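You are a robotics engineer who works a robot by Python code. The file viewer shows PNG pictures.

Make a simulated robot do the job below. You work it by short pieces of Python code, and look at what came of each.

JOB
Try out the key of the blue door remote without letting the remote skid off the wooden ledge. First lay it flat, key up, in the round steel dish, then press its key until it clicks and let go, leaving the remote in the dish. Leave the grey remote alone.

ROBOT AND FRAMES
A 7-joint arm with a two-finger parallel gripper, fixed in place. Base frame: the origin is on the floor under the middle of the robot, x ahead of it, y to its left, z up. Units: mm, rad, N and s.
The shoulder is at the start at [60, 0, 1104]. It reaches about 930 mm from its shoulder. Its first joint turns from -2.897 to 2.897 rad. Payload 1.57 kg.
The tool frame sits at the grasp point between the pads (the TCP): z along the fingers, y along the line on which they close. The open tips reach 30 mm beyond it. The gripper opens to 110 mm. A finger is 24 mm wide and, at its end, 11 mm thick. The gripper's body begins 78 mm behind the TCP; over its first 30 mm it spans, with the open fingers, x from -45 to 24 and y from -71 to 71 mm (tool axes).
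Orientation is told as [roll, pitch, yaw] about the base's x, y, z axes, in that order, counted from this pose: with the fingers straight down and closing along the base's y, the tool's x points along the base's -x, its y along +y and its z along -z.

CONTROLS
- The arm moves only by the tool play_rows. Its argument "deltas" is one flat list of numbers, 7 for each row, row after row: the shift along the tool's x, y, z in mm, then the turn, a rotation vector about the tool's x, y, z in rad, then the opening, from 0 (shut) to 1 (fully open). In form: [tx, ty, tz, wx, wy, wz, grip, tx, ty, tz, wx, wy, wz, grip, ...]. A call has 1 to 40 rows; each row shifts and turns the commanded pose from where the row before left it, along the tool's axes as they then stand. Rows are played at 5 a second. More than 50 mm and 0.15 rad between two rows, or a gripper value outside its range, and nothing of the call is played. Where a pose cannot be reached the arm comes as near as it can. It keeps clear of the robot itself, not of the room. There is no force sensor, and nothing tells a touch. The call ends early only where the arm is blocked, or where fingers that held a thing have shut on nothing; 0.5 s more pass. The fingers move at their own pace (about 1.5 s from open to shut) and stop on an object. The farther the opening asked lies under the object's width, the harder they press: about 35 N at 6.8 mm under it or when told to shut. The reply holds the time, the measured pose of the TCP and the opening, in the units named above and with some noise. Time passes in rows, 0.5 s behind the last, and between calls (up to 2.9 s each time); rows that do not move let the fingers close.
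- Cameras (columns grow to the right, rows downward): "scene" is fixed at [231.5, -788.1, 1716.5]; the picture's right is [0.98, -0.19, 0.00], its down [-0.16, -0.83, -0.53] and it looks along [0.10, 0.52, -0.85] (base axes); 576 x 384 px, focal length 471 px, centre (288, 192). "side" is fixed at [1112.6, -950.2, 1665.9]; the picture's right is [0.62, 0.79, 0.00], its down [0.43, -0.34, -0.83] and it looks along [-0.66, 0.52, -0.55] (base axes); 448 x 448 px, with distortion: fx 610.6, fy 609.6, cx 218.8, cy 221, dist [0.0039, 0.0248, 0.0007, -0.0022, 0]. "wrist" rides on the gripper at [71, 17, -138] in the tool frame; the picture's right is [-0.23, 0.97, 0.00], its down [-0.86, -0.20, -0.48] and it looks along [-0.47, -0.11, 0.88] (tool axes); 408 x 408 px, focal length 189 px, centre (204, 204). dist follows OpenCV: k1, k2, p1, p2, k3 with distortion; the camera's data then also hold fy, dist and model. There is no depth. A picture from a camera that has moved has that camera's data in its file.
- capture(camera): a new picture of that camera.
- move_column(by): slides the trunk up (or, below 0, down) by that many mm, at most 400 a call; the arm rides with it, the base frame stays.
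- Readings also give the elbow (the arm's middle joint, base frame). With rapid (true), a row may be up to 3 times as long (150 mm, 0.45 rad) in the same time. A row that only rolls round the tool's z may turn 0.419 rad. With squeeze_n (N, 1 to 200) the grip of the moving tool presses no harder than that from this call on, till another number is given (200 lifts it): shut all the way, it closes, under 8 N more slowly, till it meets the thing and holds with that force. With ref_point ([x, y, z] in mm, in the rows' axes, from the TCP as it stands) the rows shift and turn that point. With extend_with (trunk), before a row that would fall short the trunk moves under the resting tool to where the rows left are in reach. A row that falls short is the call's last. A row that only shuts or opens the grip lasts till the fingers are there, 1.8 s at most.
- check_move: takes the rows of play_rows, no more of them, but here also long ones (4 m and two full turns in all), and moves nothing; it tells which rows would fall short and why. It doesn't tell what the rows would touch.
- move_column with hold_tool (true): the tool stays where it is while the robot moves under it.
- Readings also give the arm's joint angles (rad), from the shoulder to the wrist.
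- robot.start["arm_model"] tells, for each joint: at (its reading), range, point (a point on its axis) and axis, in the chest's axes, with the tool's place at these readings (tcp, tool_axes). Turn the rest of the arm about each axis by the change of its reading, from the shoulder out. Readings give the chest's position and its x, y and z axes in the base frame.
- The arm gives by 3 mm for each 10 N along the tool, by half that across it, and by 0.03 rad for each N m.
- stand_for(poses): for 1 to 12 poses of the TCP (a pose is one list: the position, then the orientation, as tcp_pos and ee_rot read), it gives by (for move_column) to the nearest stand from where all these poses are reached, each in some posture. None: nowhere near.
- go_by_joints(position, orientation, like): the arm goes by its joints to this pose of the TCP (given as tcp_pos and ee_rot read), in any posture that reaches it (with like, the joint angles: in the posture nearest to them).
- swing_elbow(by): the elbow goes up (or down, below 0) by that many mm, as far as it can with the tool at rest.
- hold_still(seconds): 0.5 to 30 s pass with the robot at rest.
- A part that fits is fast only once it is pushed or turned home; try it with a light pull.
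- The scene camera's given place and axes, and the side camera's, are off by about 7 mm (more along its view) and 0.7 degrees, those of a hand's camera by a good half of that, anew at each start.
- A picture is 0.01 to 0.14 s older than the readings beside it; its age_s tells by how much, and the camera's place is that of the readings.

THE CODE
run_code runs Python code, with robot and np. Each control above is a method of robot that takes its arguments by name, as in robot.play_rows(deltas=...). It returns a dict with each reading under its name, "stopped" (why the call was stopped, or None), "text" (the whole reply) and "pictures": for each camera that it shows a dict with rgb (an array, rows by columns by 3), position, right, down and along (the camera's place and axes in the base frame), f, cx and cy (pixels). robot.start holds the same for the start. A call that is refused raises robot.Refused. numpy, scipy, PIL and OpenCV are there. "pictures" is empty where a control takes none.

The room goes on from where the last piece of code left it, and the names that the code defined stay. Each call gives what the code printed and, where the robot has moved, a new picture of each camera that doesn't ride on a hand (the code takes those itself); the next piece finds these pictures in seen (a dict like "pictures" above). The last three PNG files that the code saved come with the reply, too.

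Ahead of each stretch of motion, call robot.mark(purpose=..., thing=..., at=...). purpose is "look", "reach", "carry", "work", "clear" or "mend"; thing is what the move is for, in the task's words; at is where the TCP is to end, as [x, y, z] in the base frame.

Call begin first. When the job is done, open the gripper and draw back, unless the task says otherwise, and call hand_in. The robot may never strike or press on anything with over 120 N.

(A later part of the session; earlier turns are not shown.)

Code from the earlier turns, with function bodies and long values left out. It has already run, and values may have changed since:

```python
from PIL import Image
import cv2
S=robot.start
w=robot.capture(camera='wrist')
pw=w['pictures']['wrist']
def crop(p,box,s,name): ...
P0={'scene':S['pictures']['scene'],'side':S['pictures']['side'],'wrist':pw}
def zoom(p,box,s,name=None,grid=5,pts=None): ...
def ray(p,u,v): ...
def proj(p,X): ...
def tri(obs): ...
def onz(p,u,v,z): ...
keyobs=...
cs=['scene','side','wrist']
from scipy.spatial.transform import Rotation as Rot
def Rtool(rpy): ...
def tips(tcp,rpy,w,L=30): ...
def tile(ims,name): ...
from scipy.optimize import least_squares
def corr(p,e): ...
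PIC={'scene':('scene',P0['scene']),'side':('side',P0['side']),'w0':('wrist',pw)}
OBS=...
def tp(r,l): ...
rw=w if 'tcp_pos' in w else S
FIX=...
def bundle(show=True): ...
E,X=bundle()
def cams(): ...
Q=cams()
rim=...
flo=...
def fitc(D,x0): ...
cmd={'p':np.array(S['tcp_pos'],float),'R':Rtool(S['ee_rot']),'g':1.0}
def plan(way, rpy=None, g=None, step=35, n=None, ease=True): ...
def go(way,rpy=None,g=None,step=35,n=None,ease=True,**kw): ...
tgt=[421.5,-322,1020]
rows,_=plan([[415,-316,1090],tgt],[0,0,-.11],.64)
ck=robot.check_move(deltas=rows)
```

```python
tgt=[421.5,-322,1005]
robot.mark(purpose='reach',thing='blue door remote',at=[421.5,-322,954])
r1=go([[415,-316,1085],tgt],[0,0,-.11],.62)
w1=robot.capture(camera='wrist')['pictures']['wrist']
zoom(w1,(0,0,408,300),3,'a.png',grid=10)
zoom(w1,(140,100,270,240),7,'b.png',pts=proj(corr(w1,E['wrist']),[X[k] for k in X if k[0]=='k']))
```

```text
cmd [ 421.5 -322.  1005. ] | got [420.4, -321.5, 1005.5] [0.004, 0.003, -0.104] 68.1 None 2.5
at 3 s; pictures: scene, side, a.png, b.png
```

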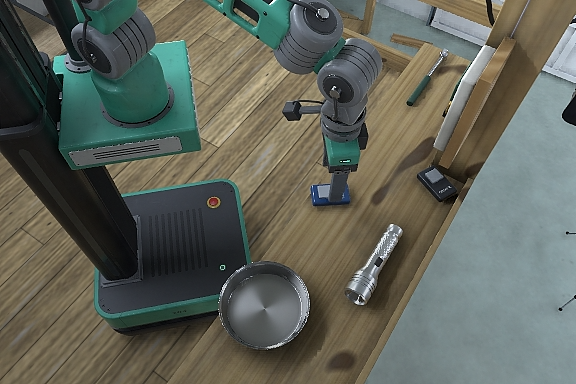

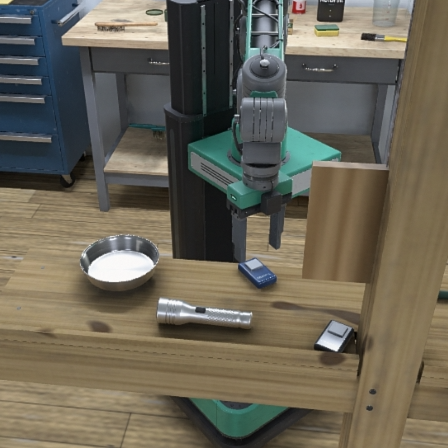

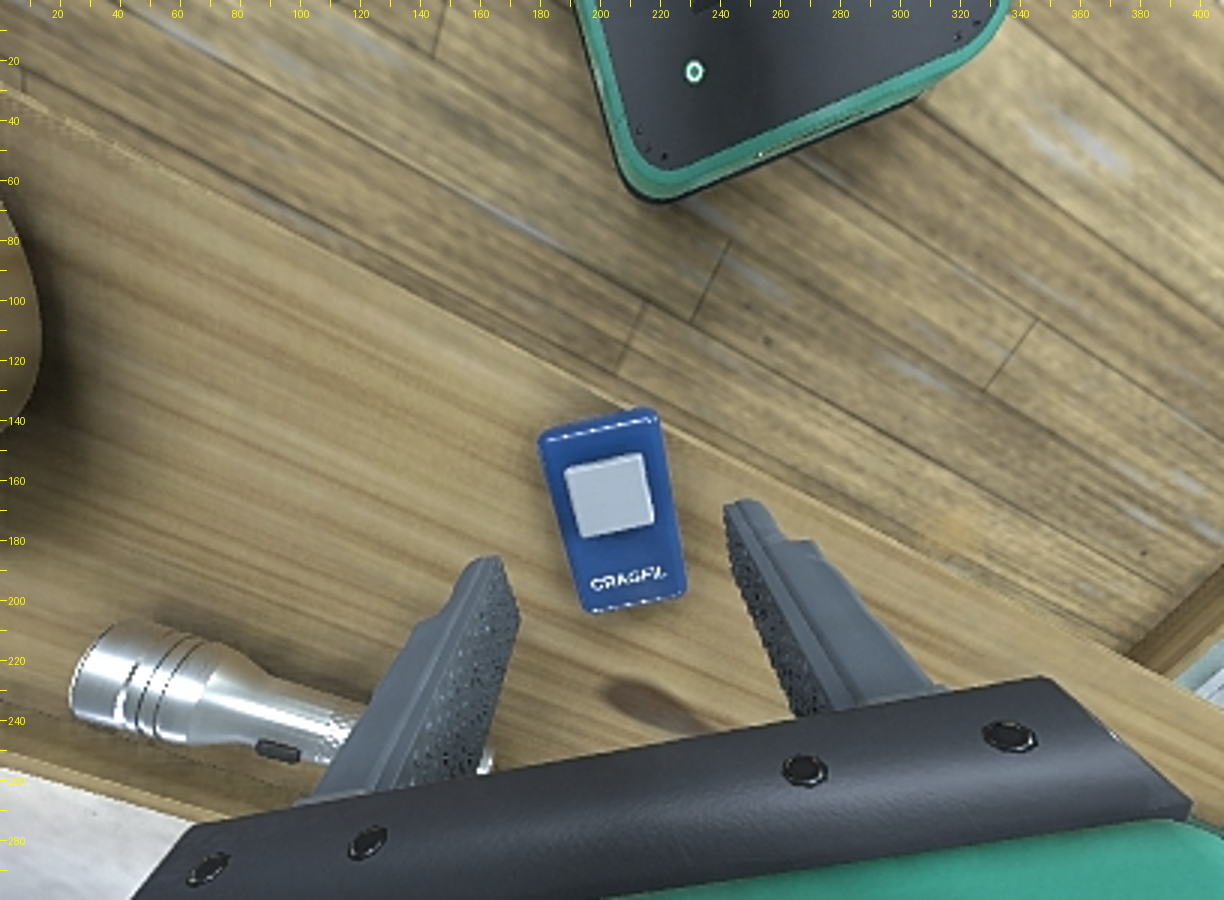

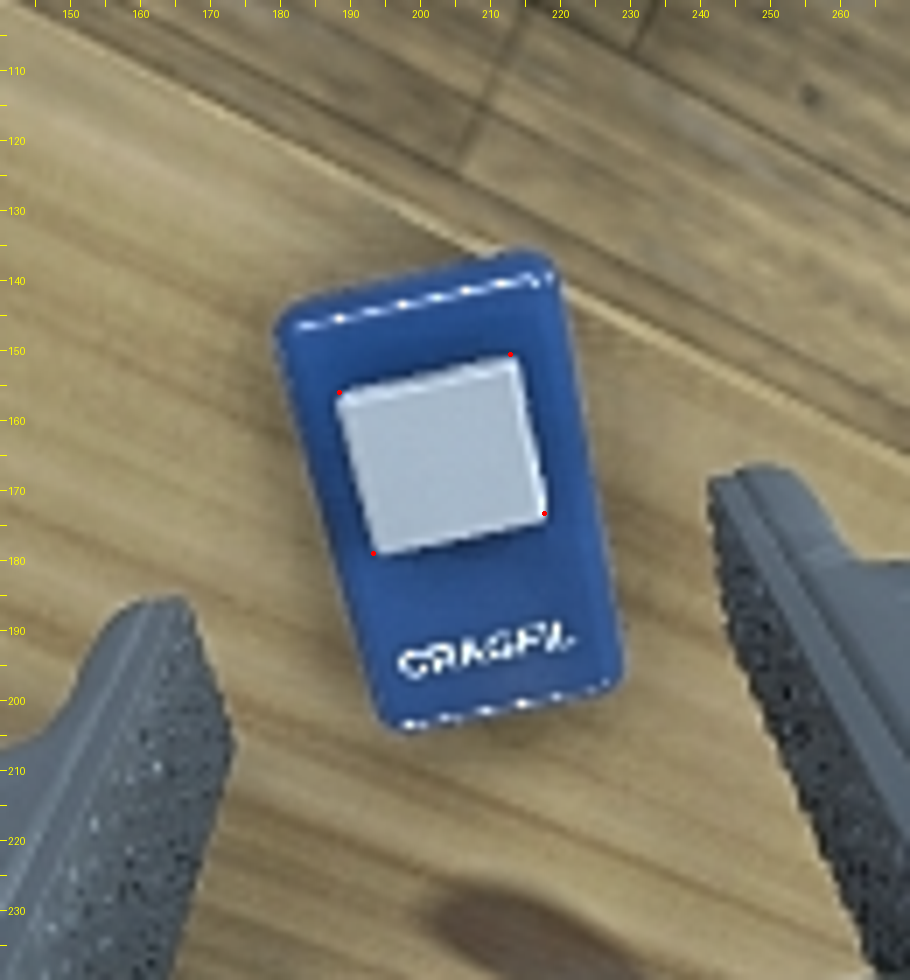

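```python
PIC['w1']=('wrist',w1)
OBS+=[('w1','k--',(188,156.3),.5),('w1','k-+',(213.6,151),.5),('w1','k++',(218,173.9),.5),('w1','k+-',(193.6,179.3),.5),('w1','led',(231.4,23.8),.5),('w1','sw',(92.7,249.7),1.5)]
FIX+=[('w1',tp(r1,[12,-34,30]),(166.3,185),1),('w1',tp(r1,[-12,-34,30]),(173.5,206),1.5),('w1',tp(r1,[12,34,30]),(241,168.3),1)]
E,X=bundle();Q=cams()
T=tips(r1['tcp_pos'],r1['ee_rot'],68.1)
P1={c:seen[c] for c in('scene','side')}
tile([zoom(P1['scene'],(305,165,360,215),12,pts=proj(Q['scene'],T)),zoom(P1['side'],(225,230,290,295),12,pts=proj(Q['side'],T))],'a.png')
def ortho(q,c,h,z,res=1.):
    xs=np.arange(c[0]-h,c[0]+h,res);ys=np.arange(c[1]+h,c[1]-h,-res)
    G=np.array(np.meshgrid(xs,ys)).reshape(2,-1).T
    uv=proj(q,np.c_[G,np.full(len(G),z)]).reshape(len(ys),len(xs),2).astype(np.float32)-.5
    return cv2.remap(np.asarray(q['rgb']).astype(np.uint8),uv[...,0],uv[...,1],cv2.INTER_CUBIC)
tile([Image.fromarray(ortho(Q[k],(430,-360),130,921,.7)) for k in('scene','side','w0','w1')],'b.png')
def hp(a):
    a=a.astype(np.float32).mean(2);a=cv2.GaussianBlur(a,(0,0),1.5)-cv2.GaussianBlur(a,(0,0),8);a=a[5:-5,5:-5];return (a-a.mean())/a.std()
for c,h in [((400,-410),35),((520,-320),35),((370,-450),30),((470,-385),25),((490,-255),25)]:
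    out=[]
    for a,b in [('scene','w1'),('side','w1'),('scene','side'),('scene','w0'),('side','w0')]:
        zs=np.arange(905,940,.5);sc=[(hp(ortho(Q[a],c,h,z))*hp(ortho(Q[b],c,h,z))).mean() for z in zs]
        out.append((a,b,float(zs[np.argmax(sc)]),round(float(max(sc)),2)))
    print(c,out)
```

```text
cost 14.442687792320802 71 max 1.40717352730617
scene [5.494  0.3428 2.1966 0.0067 0.012  0.0058]
side [-3.205   2.2889  0.4495 -0.0014 -0.002   0.0015]
wrist [-2.821  -3.2279  7.0359 -0.0015 -0.0017 -0.0038]
dish [ 255.9 -525.4  931.4] [1.1 1.5 2.3]
estop [157.1 129.2 249.1] [ 3.3  8.6 17.7]
g1 [ 616.2 -317.1  936.8] [2.3 1.6 3.2]
g2 [ 624.8 -341.1  938.1] [1.7 1.3 2. ]
g3 [ 650.7 -332.6  940.3] [1.8 1.6 2.3]
g4 [ 641.9 -308.6  938.8] [1.8 1.7 2.3]
k++ [ 423.8 -307.5  939.5] [0.8 0.6 1.7]
k+- [ 421.1 -335.   939.4] [0.8 0.6 1.7]
k-+ [ 398.6 -304.8  939.4] [0.7 0.6 1.8]
k-- [ 395.5 -331.5  938.6] [0.7 0.6 1.7]
knot [ 362.7 -631.7  922.3] [1.8 2.2 2.9]
led [ 157.4 -130.6  251.6] [ 2.8  3.7 11. ]
sw [ 464.3 -488.6  953.5] [1.3 1.5 1.8]
(400, -410) [('scene', 'w1', 918.5, 0.9), ('side', 'w1', 918.5, 0.9), ('scene', 'side', 918.5, 0.99), ('scene', 'w0', 919.0, 0.99), ('side', 'w0', 918.5, 0.98)]
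(520, -320) [('scene', 'w1', 917.5, 0.83), ('side', 'w1', 918.0, 0.83), ('scene', 'side', 918.0, 0.99), ('scene', 'w0', 918.0, 0.99), ('side', 'w0', 918.0, 0.99)]
(370, -450) [('scene', 'w1', 919.0, 0.98), ('side', 'w1', 919.0, 0.96), ('scene', 'side', 918.5, 0.96), ('scene', 'w0', 919.0, 0.98), ('side', 'w0', 919.0, 0.97)]
(470, -385) [('scene', 'w1', 918.5, 0.47), ('side', 'w1', 918.5, 0.44), ('scene', 'side', 918.5, 0.91), ('scene', 'w0', 918.5, 0.99), ('side', 'w0', 918.5, 0.9)]
(490, -255) [('scene', 'w1', 912.5, 0.26), ('side', 'w1', 916.0, 0.12), ('scene', 'side', 918.0, 0.53), ('scene', 'w0', 918.0, 0.99), ('side', 'w0', 918.0, 0.55)]
at 3 s; pictures: a.png, b.png
```

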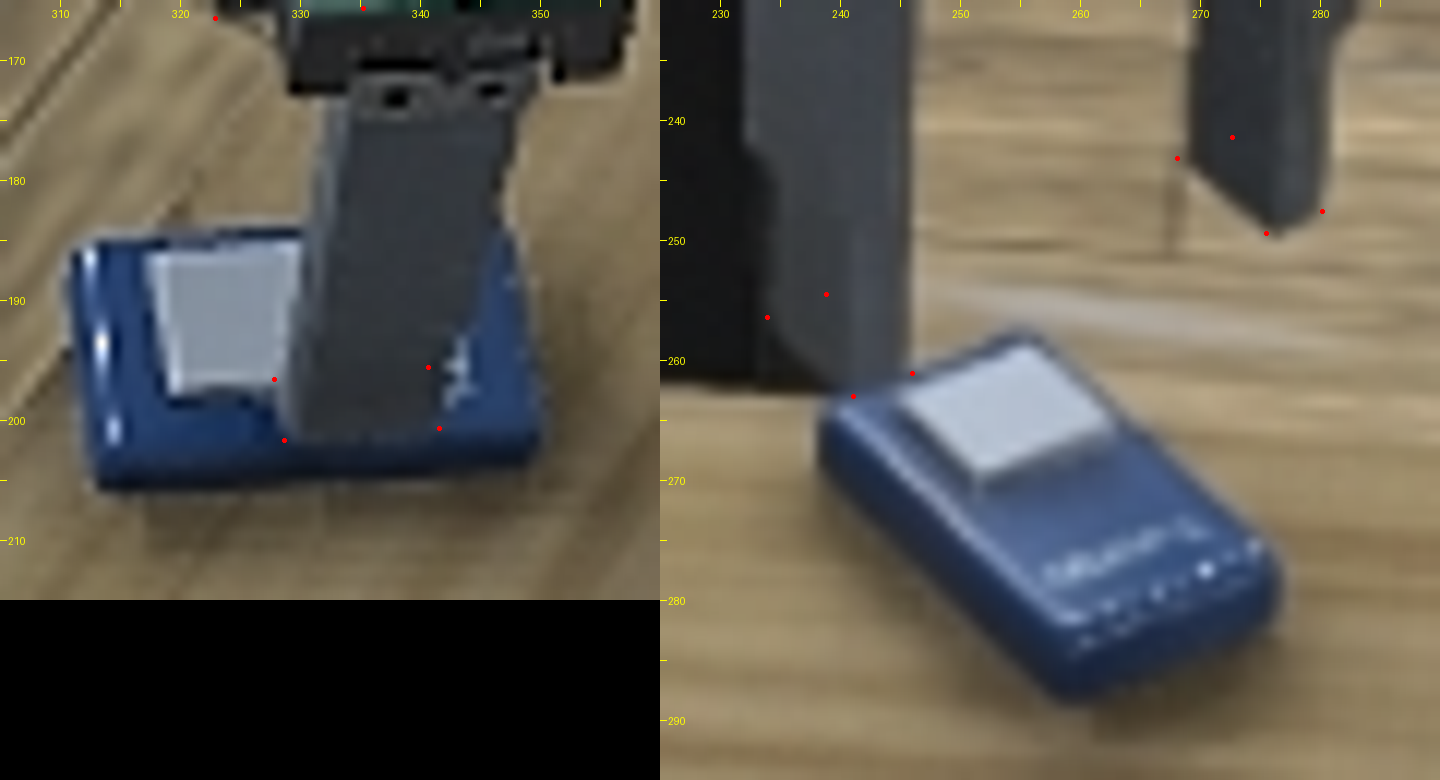

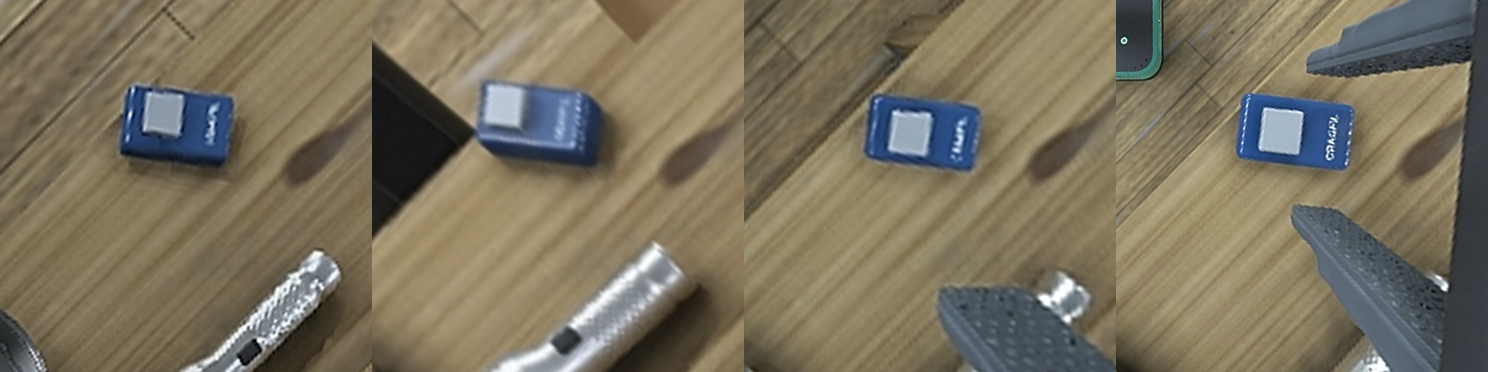

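```python
for z in (932,935):
    a=[onz(Q['w1'],*uv,z) for uv in [(179.3,150),(193.3,200.5),(220.3,142),(229,194)]]
    print(z,np.round(a,1).tolist(),np.arctan2(*(a[1]-a[0])[1::-1]),np.arctan2(*(a[3]-a[2])[1::-1]))
print('front end',onz(Q['w1'],212,202,934),'back bottom',onz(Q['w1'],199,138.5,920))
print(fitc(rim,[255,-525,960,78]),fitc(flo,[255,-525,930,65]))
for c,h in [((345,-560),25),((300,-640),25),((365,-630),25),((340,-450),25),((230,-640),25)]:
    out=[]
    for a,b in [('scene','side'),('scene','w0'),('side','w0')]:
        zs=np.arange(905,940,.5);sc=[(hp(ortho(Q[a],c,h,z))*hp(ortho(Q[b],c,h,z))).mean() for z in zs]
        out.append((a,b,float(zs[np.argmax(sc)]),round(float(max(sc)),2)))
    print(c,out)
th=np.linspace(0,2*np.pi,40)
def circ(r,z,c=(255.5,-525.3)): return np.c_[c[0]+r*np.cos(th),c[1]+r*np.sin(th),th*0+z]
zoom(P0['side'],(70,225,170,305),10,'a.png',pts=proj(Q['side'],np.vstack([circ(64,919),circ(75,961)])))
zoom(w1,(0,40,80,170),7,'b.png',pts=proj(Q['w1'],np.vstack([circ(64,919),circ(64,931),circ(75,961)])))
```

```text
932 [[387.5, -339.2, 932.0], [449.3, -346.4, 932.0], [393.8, -295.4, 932.0], [455.0, -302.7, 932.0]] -0.11521791818272548 -0.11963169782019482
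935 [[387.0, -338.6, 935.0], [447.9, -345.7, 935.0], [393.2, -295.4, 935.0], [453.5, -302.7, 935.0]] -0.11521791818272588 -0.11963169782019516
front end [ 457.69239406 -325.11088899  934.        ] back bottom [ 384.98905419 -316.24348152  920.        ]
(array([ 255.4, -525.1,  961.3,   74.9]), np.float64(0.88)) (array([ 255.4, -525.3,  931.5,   63.7]), np.float64(0.87))
(345, -560) [('scene', 'side', 939.5, 0.68), ('scene', 'w0', 918.5, -0.04), ('side', 'w0', 919.5, 0.54)]
(300, -640) [('scene', 'side', 939.5, 0.36), ('scene', 'w0', 934.0, 0.15), ('side', 'w0', 911.0, 0.6)]
(365, -630) [('scene', 'side', 925.5, 0.64), ('scene', 'w0', 919.0, 0.99), ('side', 'w0', 920.0, 0.54)]
(340, -450) [('scene', 'side', 918.5, 0.92), ('scene', 'w0', 919.5, 0.96), ('side', 'w0', 919.0, 0.95)]
(230, -640) [('scene', 'side', 918.5, 0.26), ('scene', 'w0', 937.0, 0.28), ('side', 'w0', 905.5, 0.17)]
at 3 s; pictures: a.png, b.png
```

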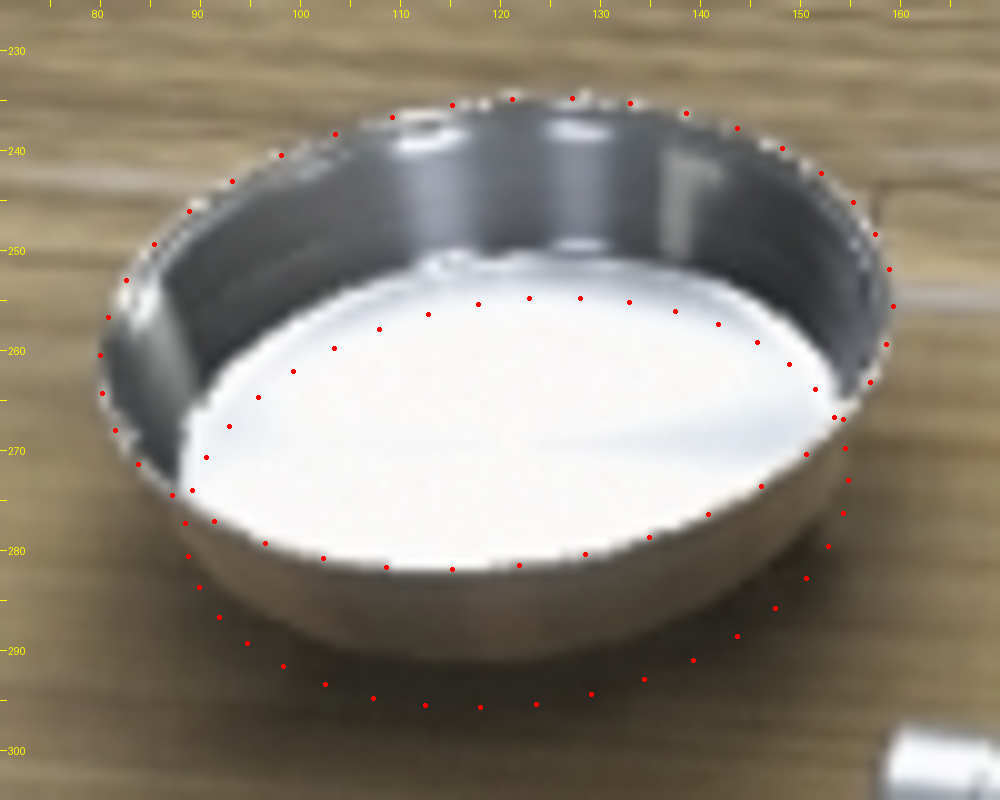

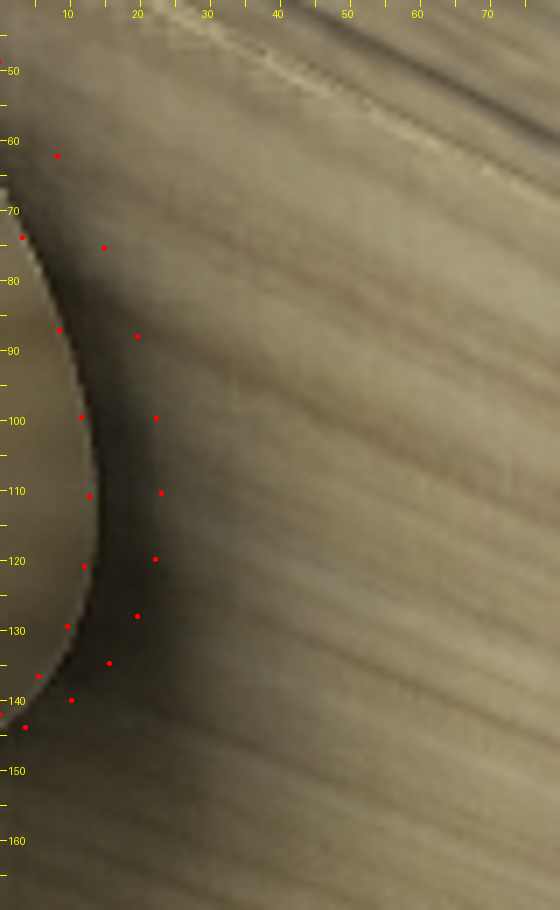

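```python
robot.mark(purpose='reach',thing='blue door remote',at=[422,-321.4,951.5])
r2=go([[422,-321.4,951.5]],[0,0,-.118],step=18)
def grip(g,**kw):
    r=robot.play_rows(deltas=[0,0,0,0,0,0,g],**kw);cmd['g']=g
    print('grip',r['tcp_pos'],r['ee_rot'],r['width'],r['stopped'],r['time']);return r
if r2['stopped'] is None:
    r3=grip(0.0,squeeze_n=15)
w2=robot.capture(camera='wrist')['pictures']['wrist']
zoom(w2,(120,110,290,280),6,'a.png',pts=proj(corr(w2,E['wrist']),[X[k] for k in X if k[0]=='k']))
```

```text
cmd [ 422.  -321.4  951.5] | got [421.8, -321.9, 950.7] [0.003, 0.004, -0.113] 68.1 None 4.1
grip [421.8, -322.0, 950.8] [0.003, 0.004, -0.113] 44.3 None 6.0
at 6 s; pictures: scene, side, a.png
```

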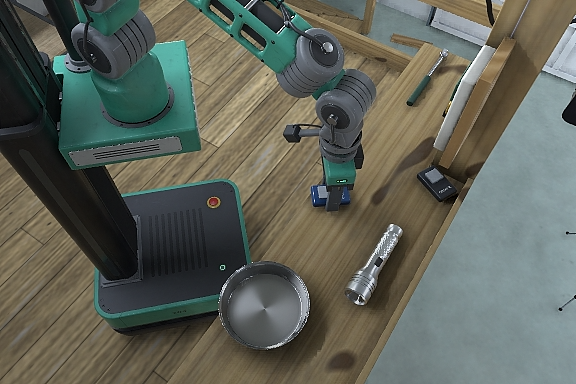

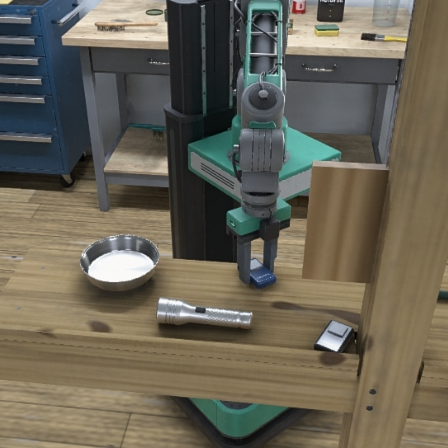

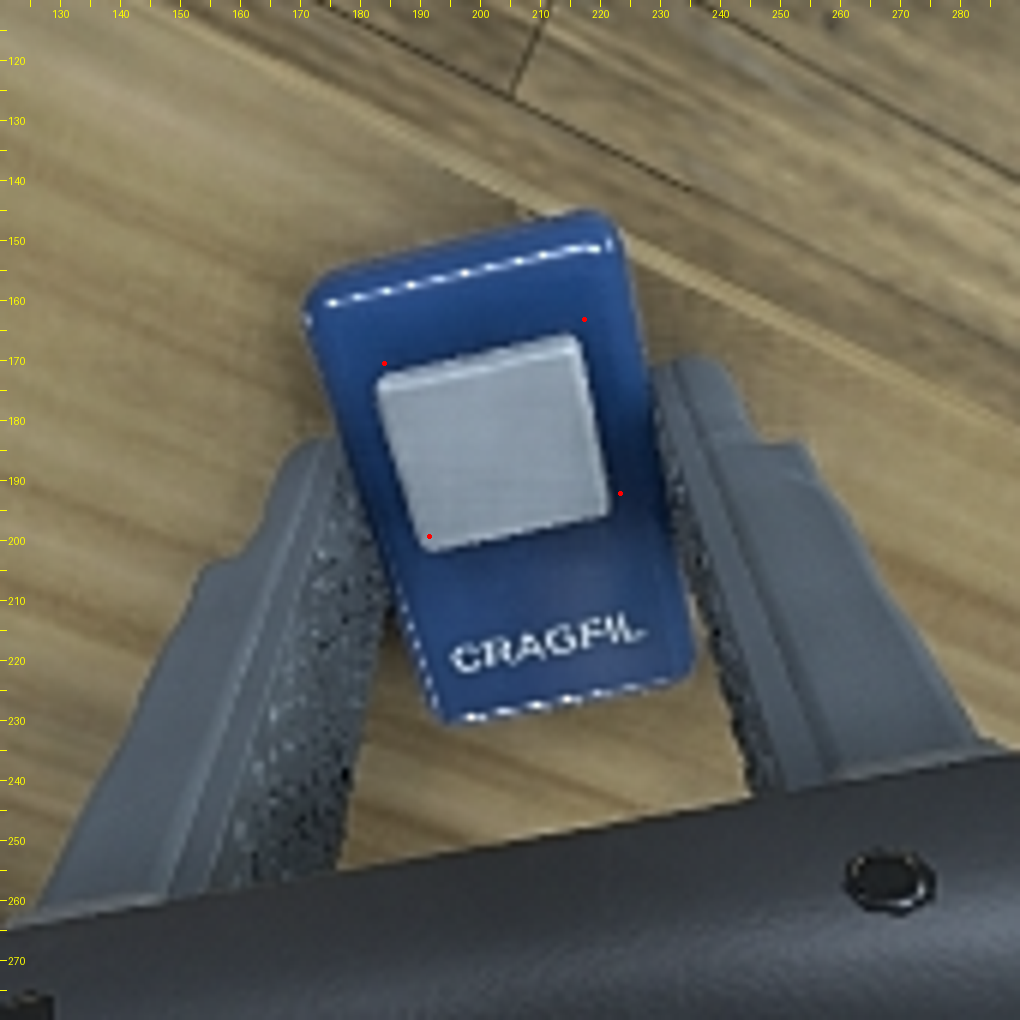

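```python
def bez(P,n=30):
    from math import comb
    P=np.array(P,float);m=len(P)-1
    return [sum(comb(m,i)*t**i*(1-t)**(m-i)*P[i] for i in range(m+1)) for t in np.linspace(0,1,n)[1:]]
D=np.array([265.5,-526.5])
way=bez([cmd['p'],[422,-321.4,1020],[415,-330,1060],[D[0]+15,D[1]+20,1055],[*D,1045],[*D,1005]])
rows,_=plan(way,step=32)
ck=robot.check_move(deltas=rows);print(ck['text'])
if 'every row' in ck['text']:
    robot.mark(purpose='carry',thing='blue door remote',at=[265.5,-526.5,964])
    r4=go(way,step=32)
    w3=robot.capture(camera='wrist')['pictures']['wrist']
    zoom(w3,(90,70,320,290),5,'a.png',grid=10,pts=proj(corr(w3,E['wrist']),np.vstack([circ(63.7,931.4),circ(75,961.3)])))
```

```text
every row is in reach
cmd [ 265.5 -526.5 1005. ] | got [266.3, -526.4, 1004.6] [-0.001, 0.002, -0.123] 44.3 None 9.6
at 10 s; pictures: scene, side, a.png
```

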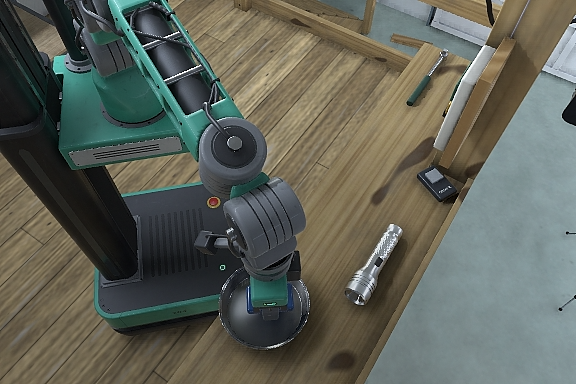

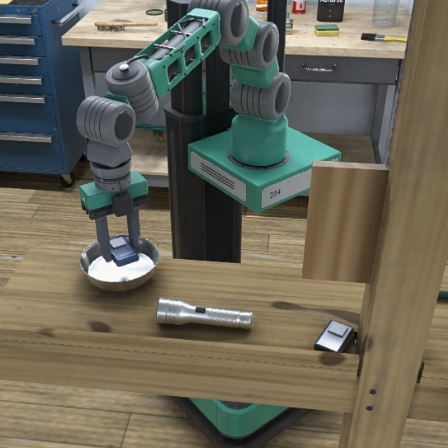

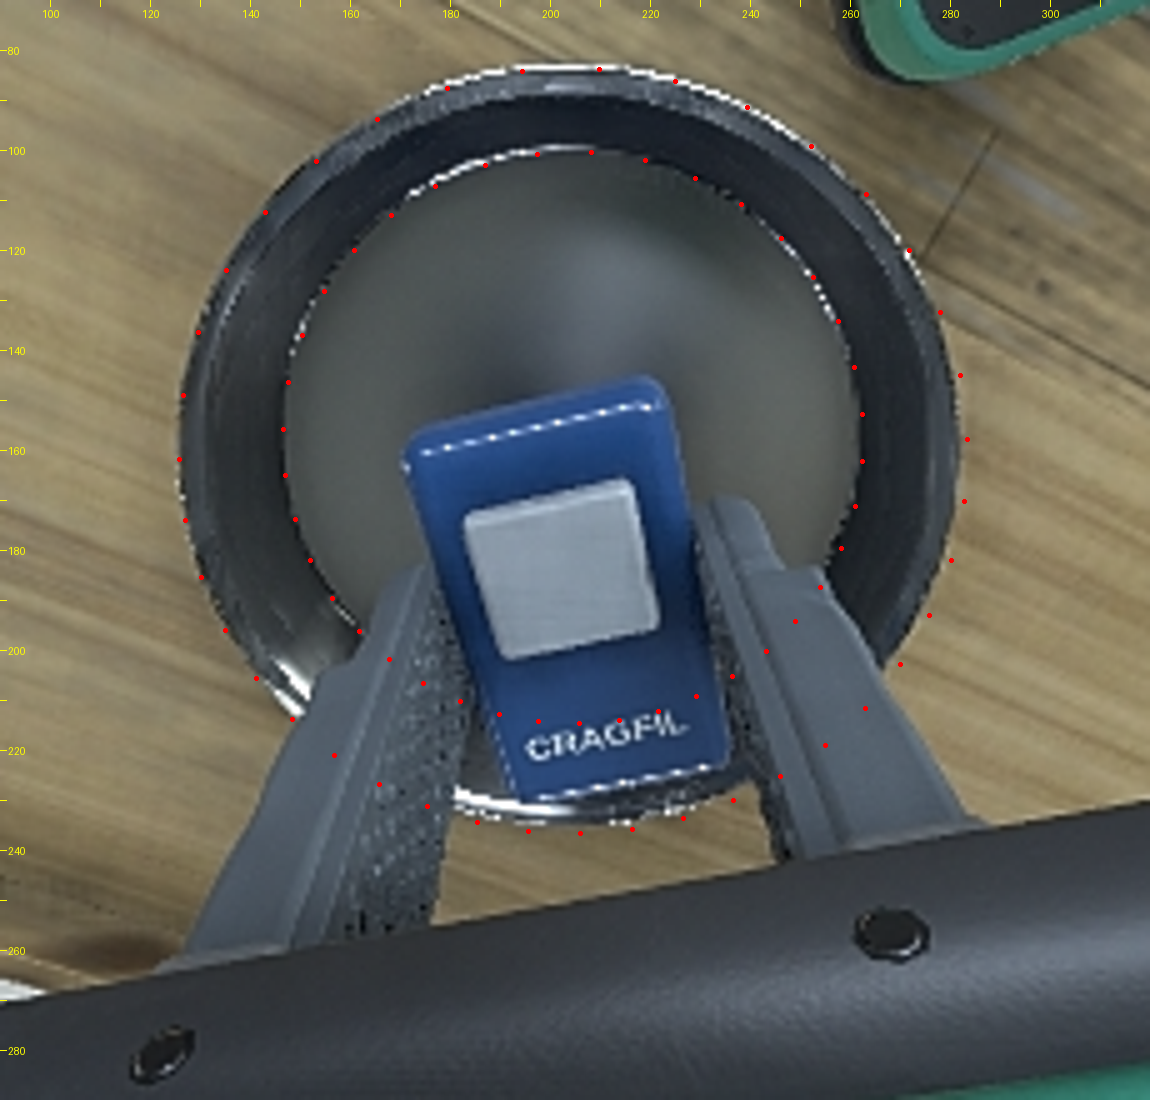

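```python
robot.mark(purpose='carry',thing='blue door remote',at=[264,-527,963])
r5=go([[264,-527,963.0]],n=6)
w4=robot.capture(camera='wrist')['pictures']['wrist']
zoom(w4,(80,60,330,300),4,'a.png',grid=10,pts=proj(corr(w4,E['wrist']),np.vstack([circ(63.7,931.4),circ(75,961.3)])))
s4=robot.capture(camera='side')['pictures']['side']
zoom(s4,(70,215,170,305),10,'b.png',pts=proj(Q['side'],circ(75,961.3)))
```

```text
cmd [ 264. -527.  963.] | got [263.0, -527.1, 964.4] [-0.001, 0.002, -0.123] 44.3 None 11.2
at 11 s; pictures: scene, side, a.png, b.png
```

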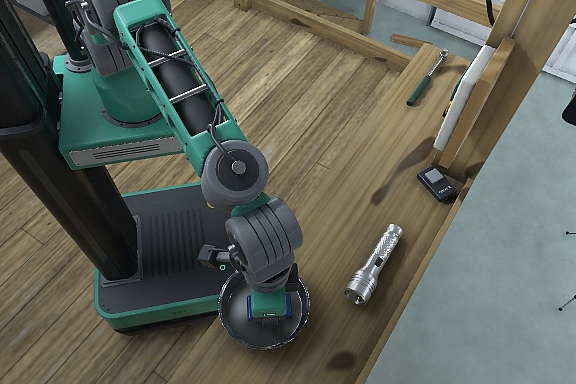

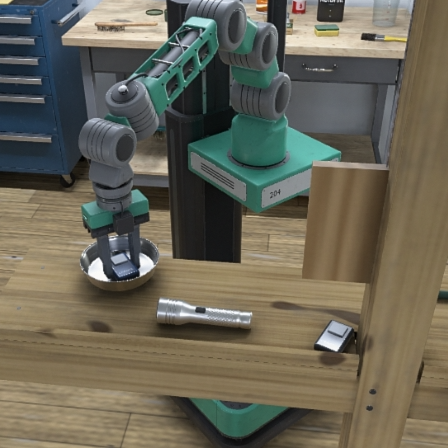

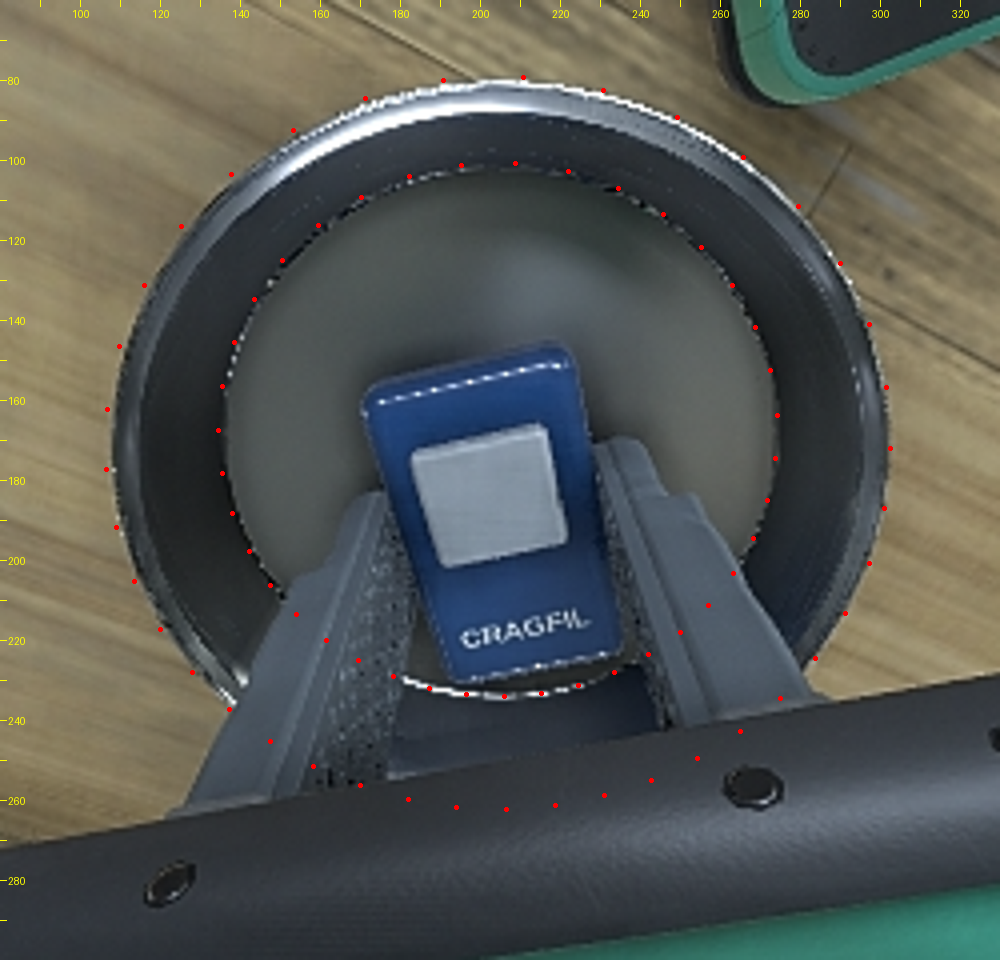

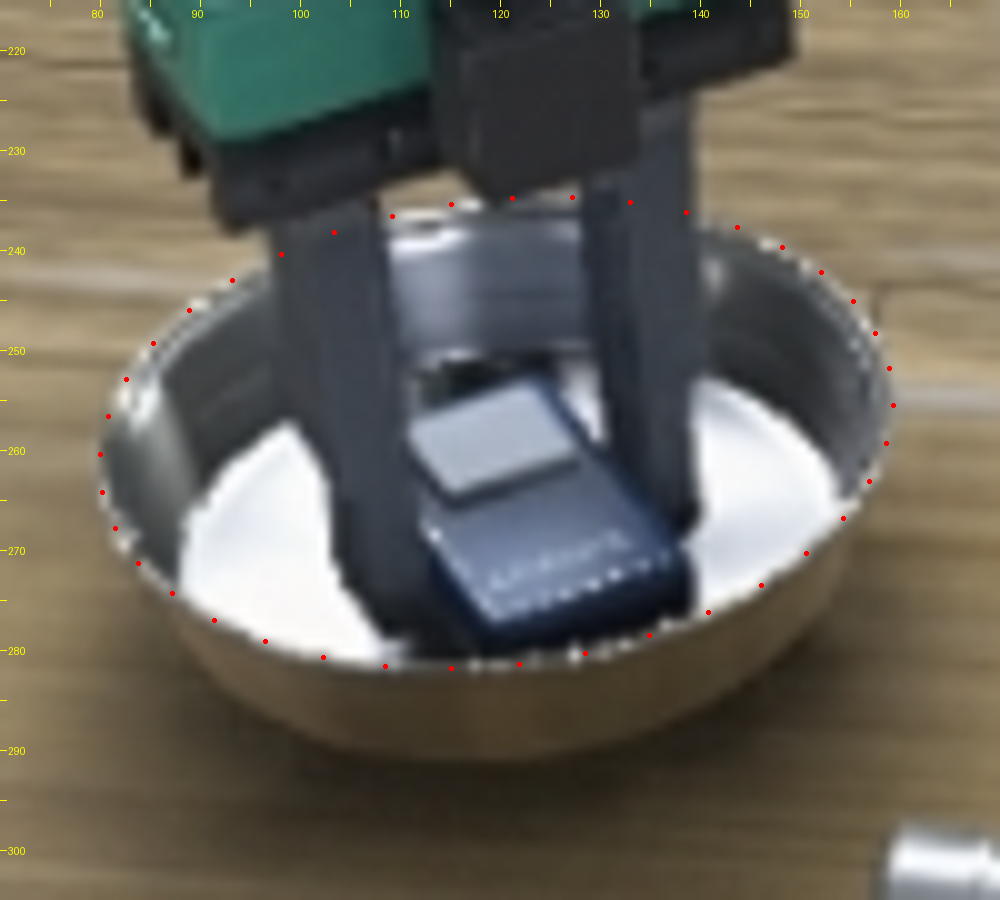

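```python
r=robot.play_rows(deltas=[0,0,1.5,0,0,0,0, 0,0,0,0,0,0,0, 0,0,0,0,0,0,.53]);cmd['p']=cmd['p']+np.array([0,0,-1.5]);cmd['g']=.53
print(r['tcp_pos'],r['ee_rot'],r['width'],r['stopped']);r6=r
w5=robot.capture(camera='wrist')['pictures']['wrist']
robot.mark(purpose='reach',thing='key of the blue door remote',at=[253.5,-525.8,997])
r7=go(bez([cmd['p'],[264,-527,985],[262,-527,997],[253.5,-525.8,997]]),n=5)
w6=robot.capture(camera='wrist')['pictures']['wrist']
tile([zoom(w4,(160,135,250,240),7),zoom(w5,(160,135,250,240),7)],'a.png')
zoom(w6,(150,130,260,240),9,'b.png')
s6=robot.capture(camera='side')['pictures']['side']
zoom(s6,(70,215,170,305),10,'c.png',pts=proj(Q['side'],tips(r7['tcp_pos'],r7['ee_rot'],r7['width'])))
```

```text
[263.9, -527.5, 963.6] [-0.001, 0.001, -0.123] 58.1 None
cmd [ 253.5 -525.8  997. ] | got [252.5, -525.5, 996.8] [0.001, 0.001, -0.123] 58.6 None 14.1
at 14 s; pictures: scene, side, a.png, b.png, c.png
```

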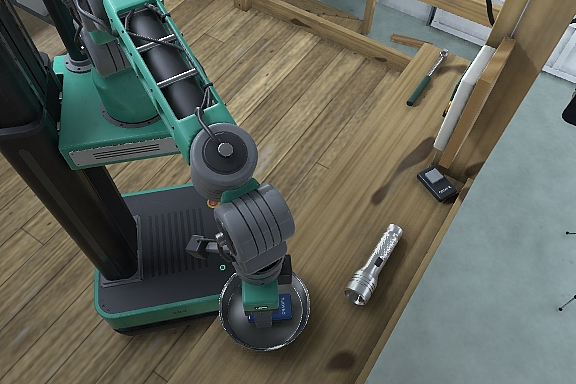

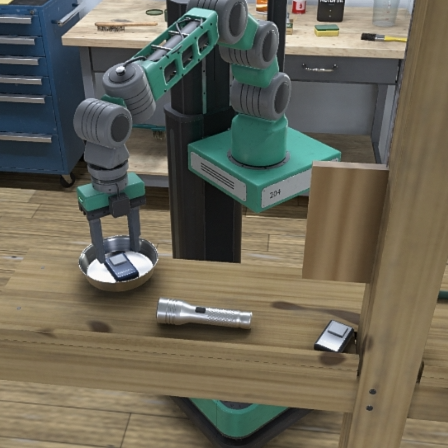

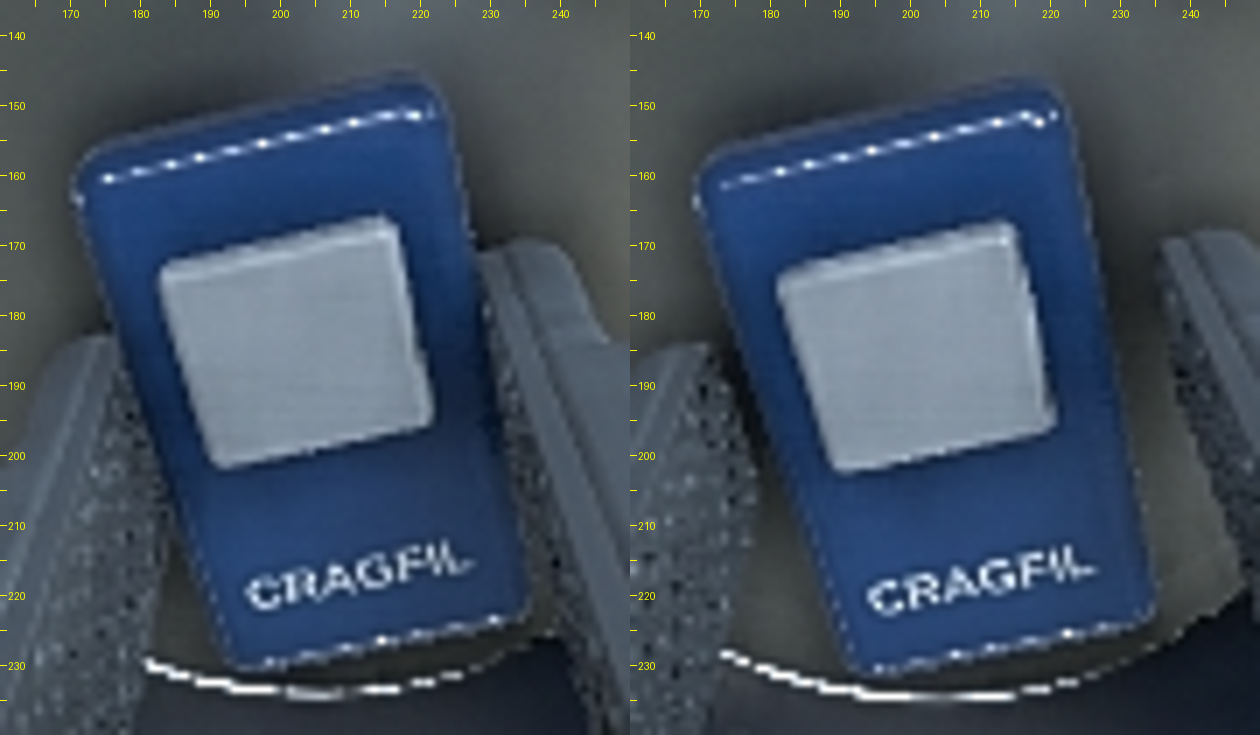

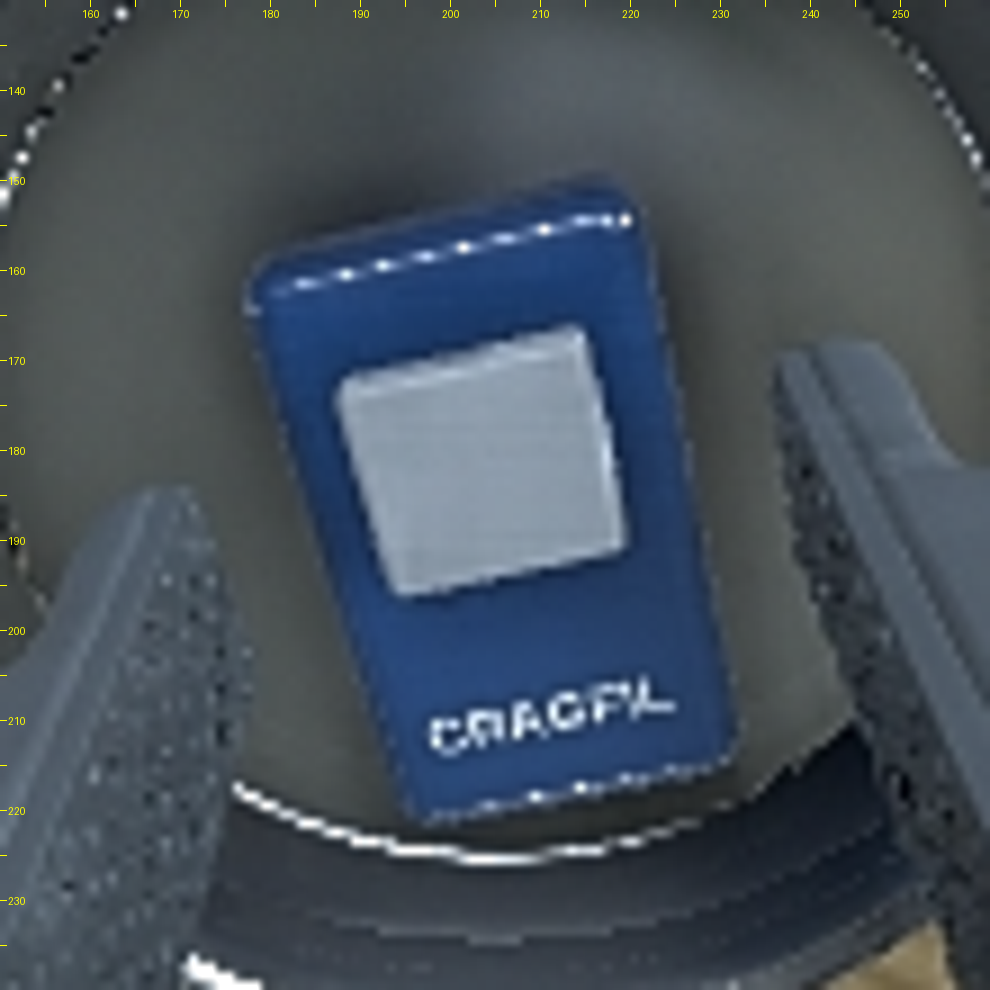

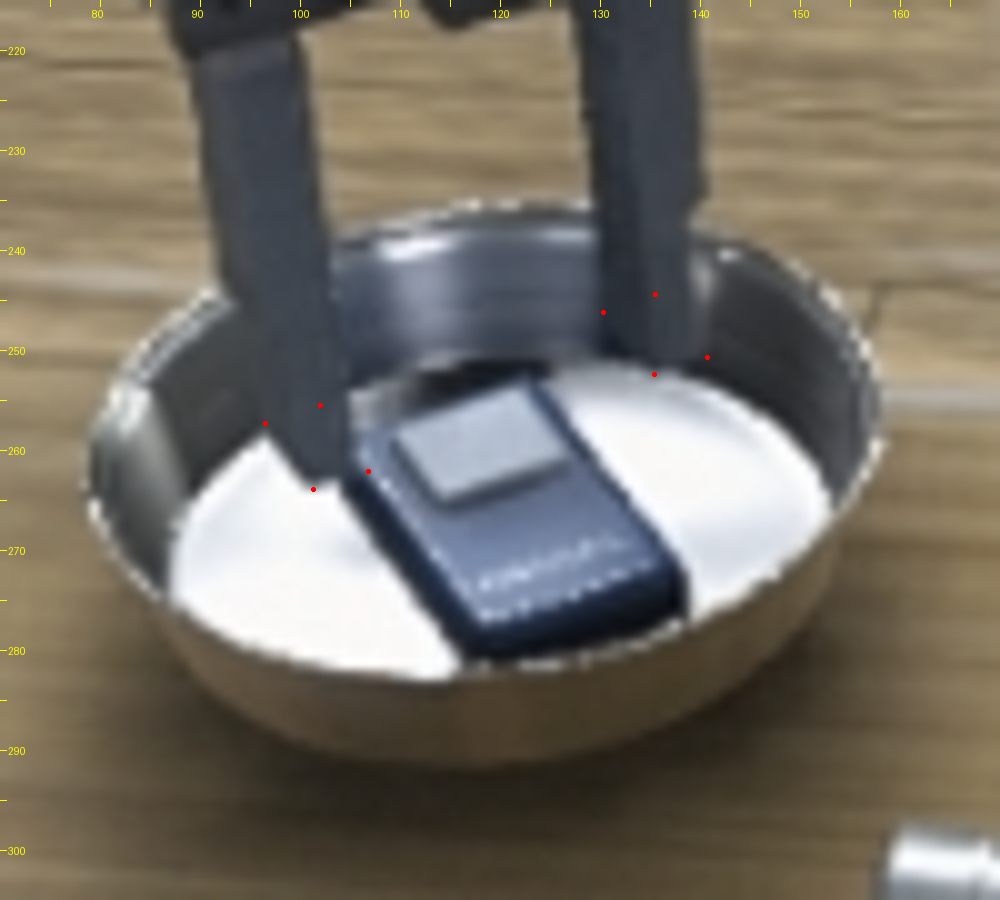

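```python
q6=corr(w6,E['wrist']);q5=corr(w5,E['wrist'])
K=[]
for a,b,c in [((187.5,172.8),(109.5,258.7),(180.8,174.5)),((215,166.8),(121,253.3),(215,167.5)),((219.8,190.7),(127,260.5),(221,195.5)),((193.8,196.5),(114.5,265.3),(189.3,202.5))]:
    t=tri([(q6,a),(Q['side'],b),(q5,c)]);K.append(t[0]);print(t,tri([(q6,a),(Q['side'],b)]))
K=np.array(K);print(K.mean(0))
zoom(seen['scene'],(208,250,320,360),9,'a.png',pts=proj(Q['scene'],np.vstack([K,circ(75,961.3)])))
```

```text
(array([ 237.3, -539. ,  953. ]), [1.0, 0.3, 1.2]) (array([ 238.1, -539. ,  953.4]), [0.2, 0.2])
(array([ 239.7, -512.6,  955.6]), [1.5, 1.5, 0.7]) (array([ 240.2, -513. ,  956. ]), [1.4, 1.4])
(array([ 265.1, -515.4,  954.3]), [1.4, 0.7, 1.1]) (array([ 265.9, -515.8,  955. ]), [0.8, 0.8])
(array([ 262.7, -542.3,  953.8]), [1.2, 0.1, 1.2]) (array([ 263.6, -542.4,  954.5]), [0.3, 0.3])
[ 251.2   -527.325  954.175]
at 14 s; pictures: a.png
```

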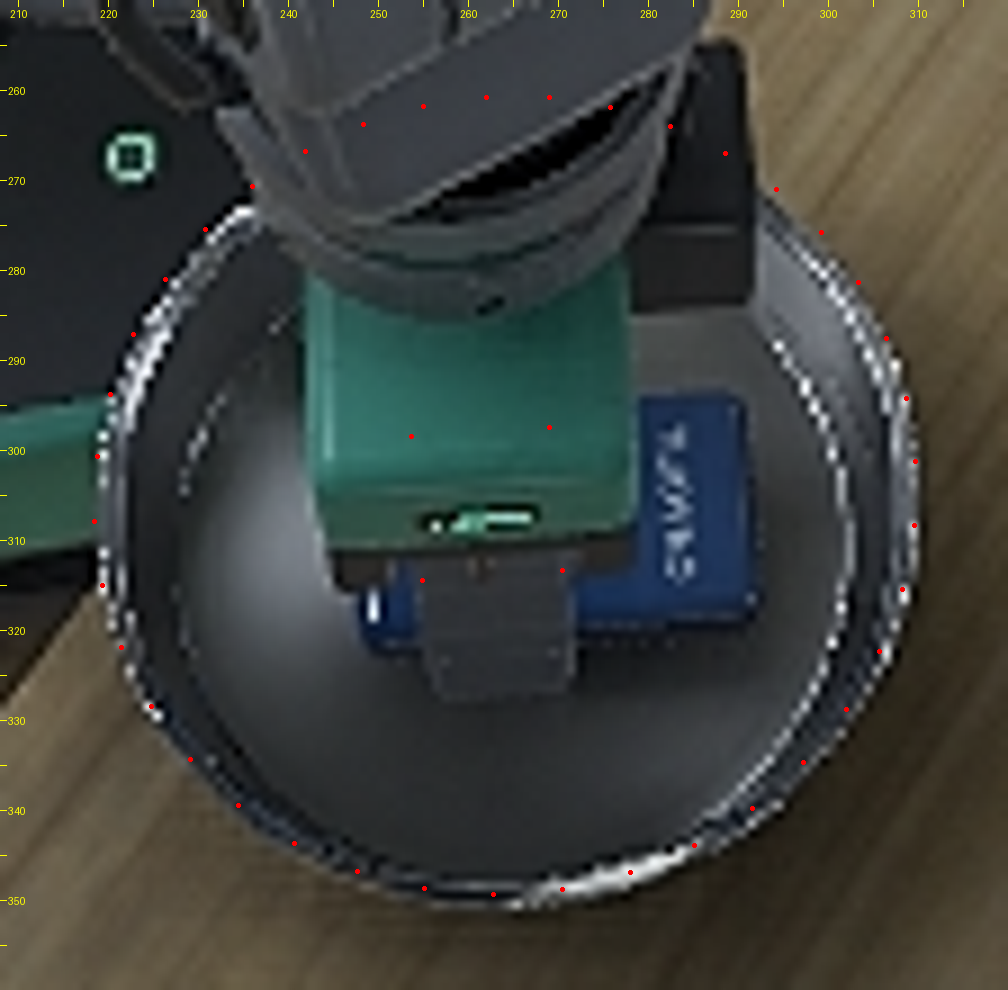

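```python
robot.mark(purpose='reach',thing='key of the blue door remote',at=[252.3,-527.6,989])
r8=go([[252.3,-527.6,989]],g=0.0,n=6)
w7=robot.capture(camera='wrist')['pictures']['wrist'];s7=robot.capture(camera='side')['pictures']['side']
if r8['width']<3:
    robot.mark(purpose='work',thing='key of the blue door remote',at=[252.3,-527.6,977.5])
    r9=go([[252.3,-527.6,977.5]],n=7,ease=False)
    w8=robot.capture(camera='wrist')['pictures']['wrist'];s8=robot.capture(camera='side')['pictures']['side']
    tile([zoom(w7,(160,135,250,240),8),zoom(w8,(160,135,250,240),8)],'a.png')
    tile([zoom(s7,(95,235,145,285),14),zoom(s8,(95,235,145,285),14)],'b.png')
```

```text
cmd [ 252.3 -527.6  989. ] | got [252.5, -527.4, 987.6] [0.001, 0.001, -0.123] 0.0 None 18.5
cmd [ 252.3 -527.6  977.5] | got [253.6, -525.8, 983.4] [-0.001, 0.001, -0.123] 0.0 None 20.0
at 20 s; pictures: scene, side, a.png, b.png
```

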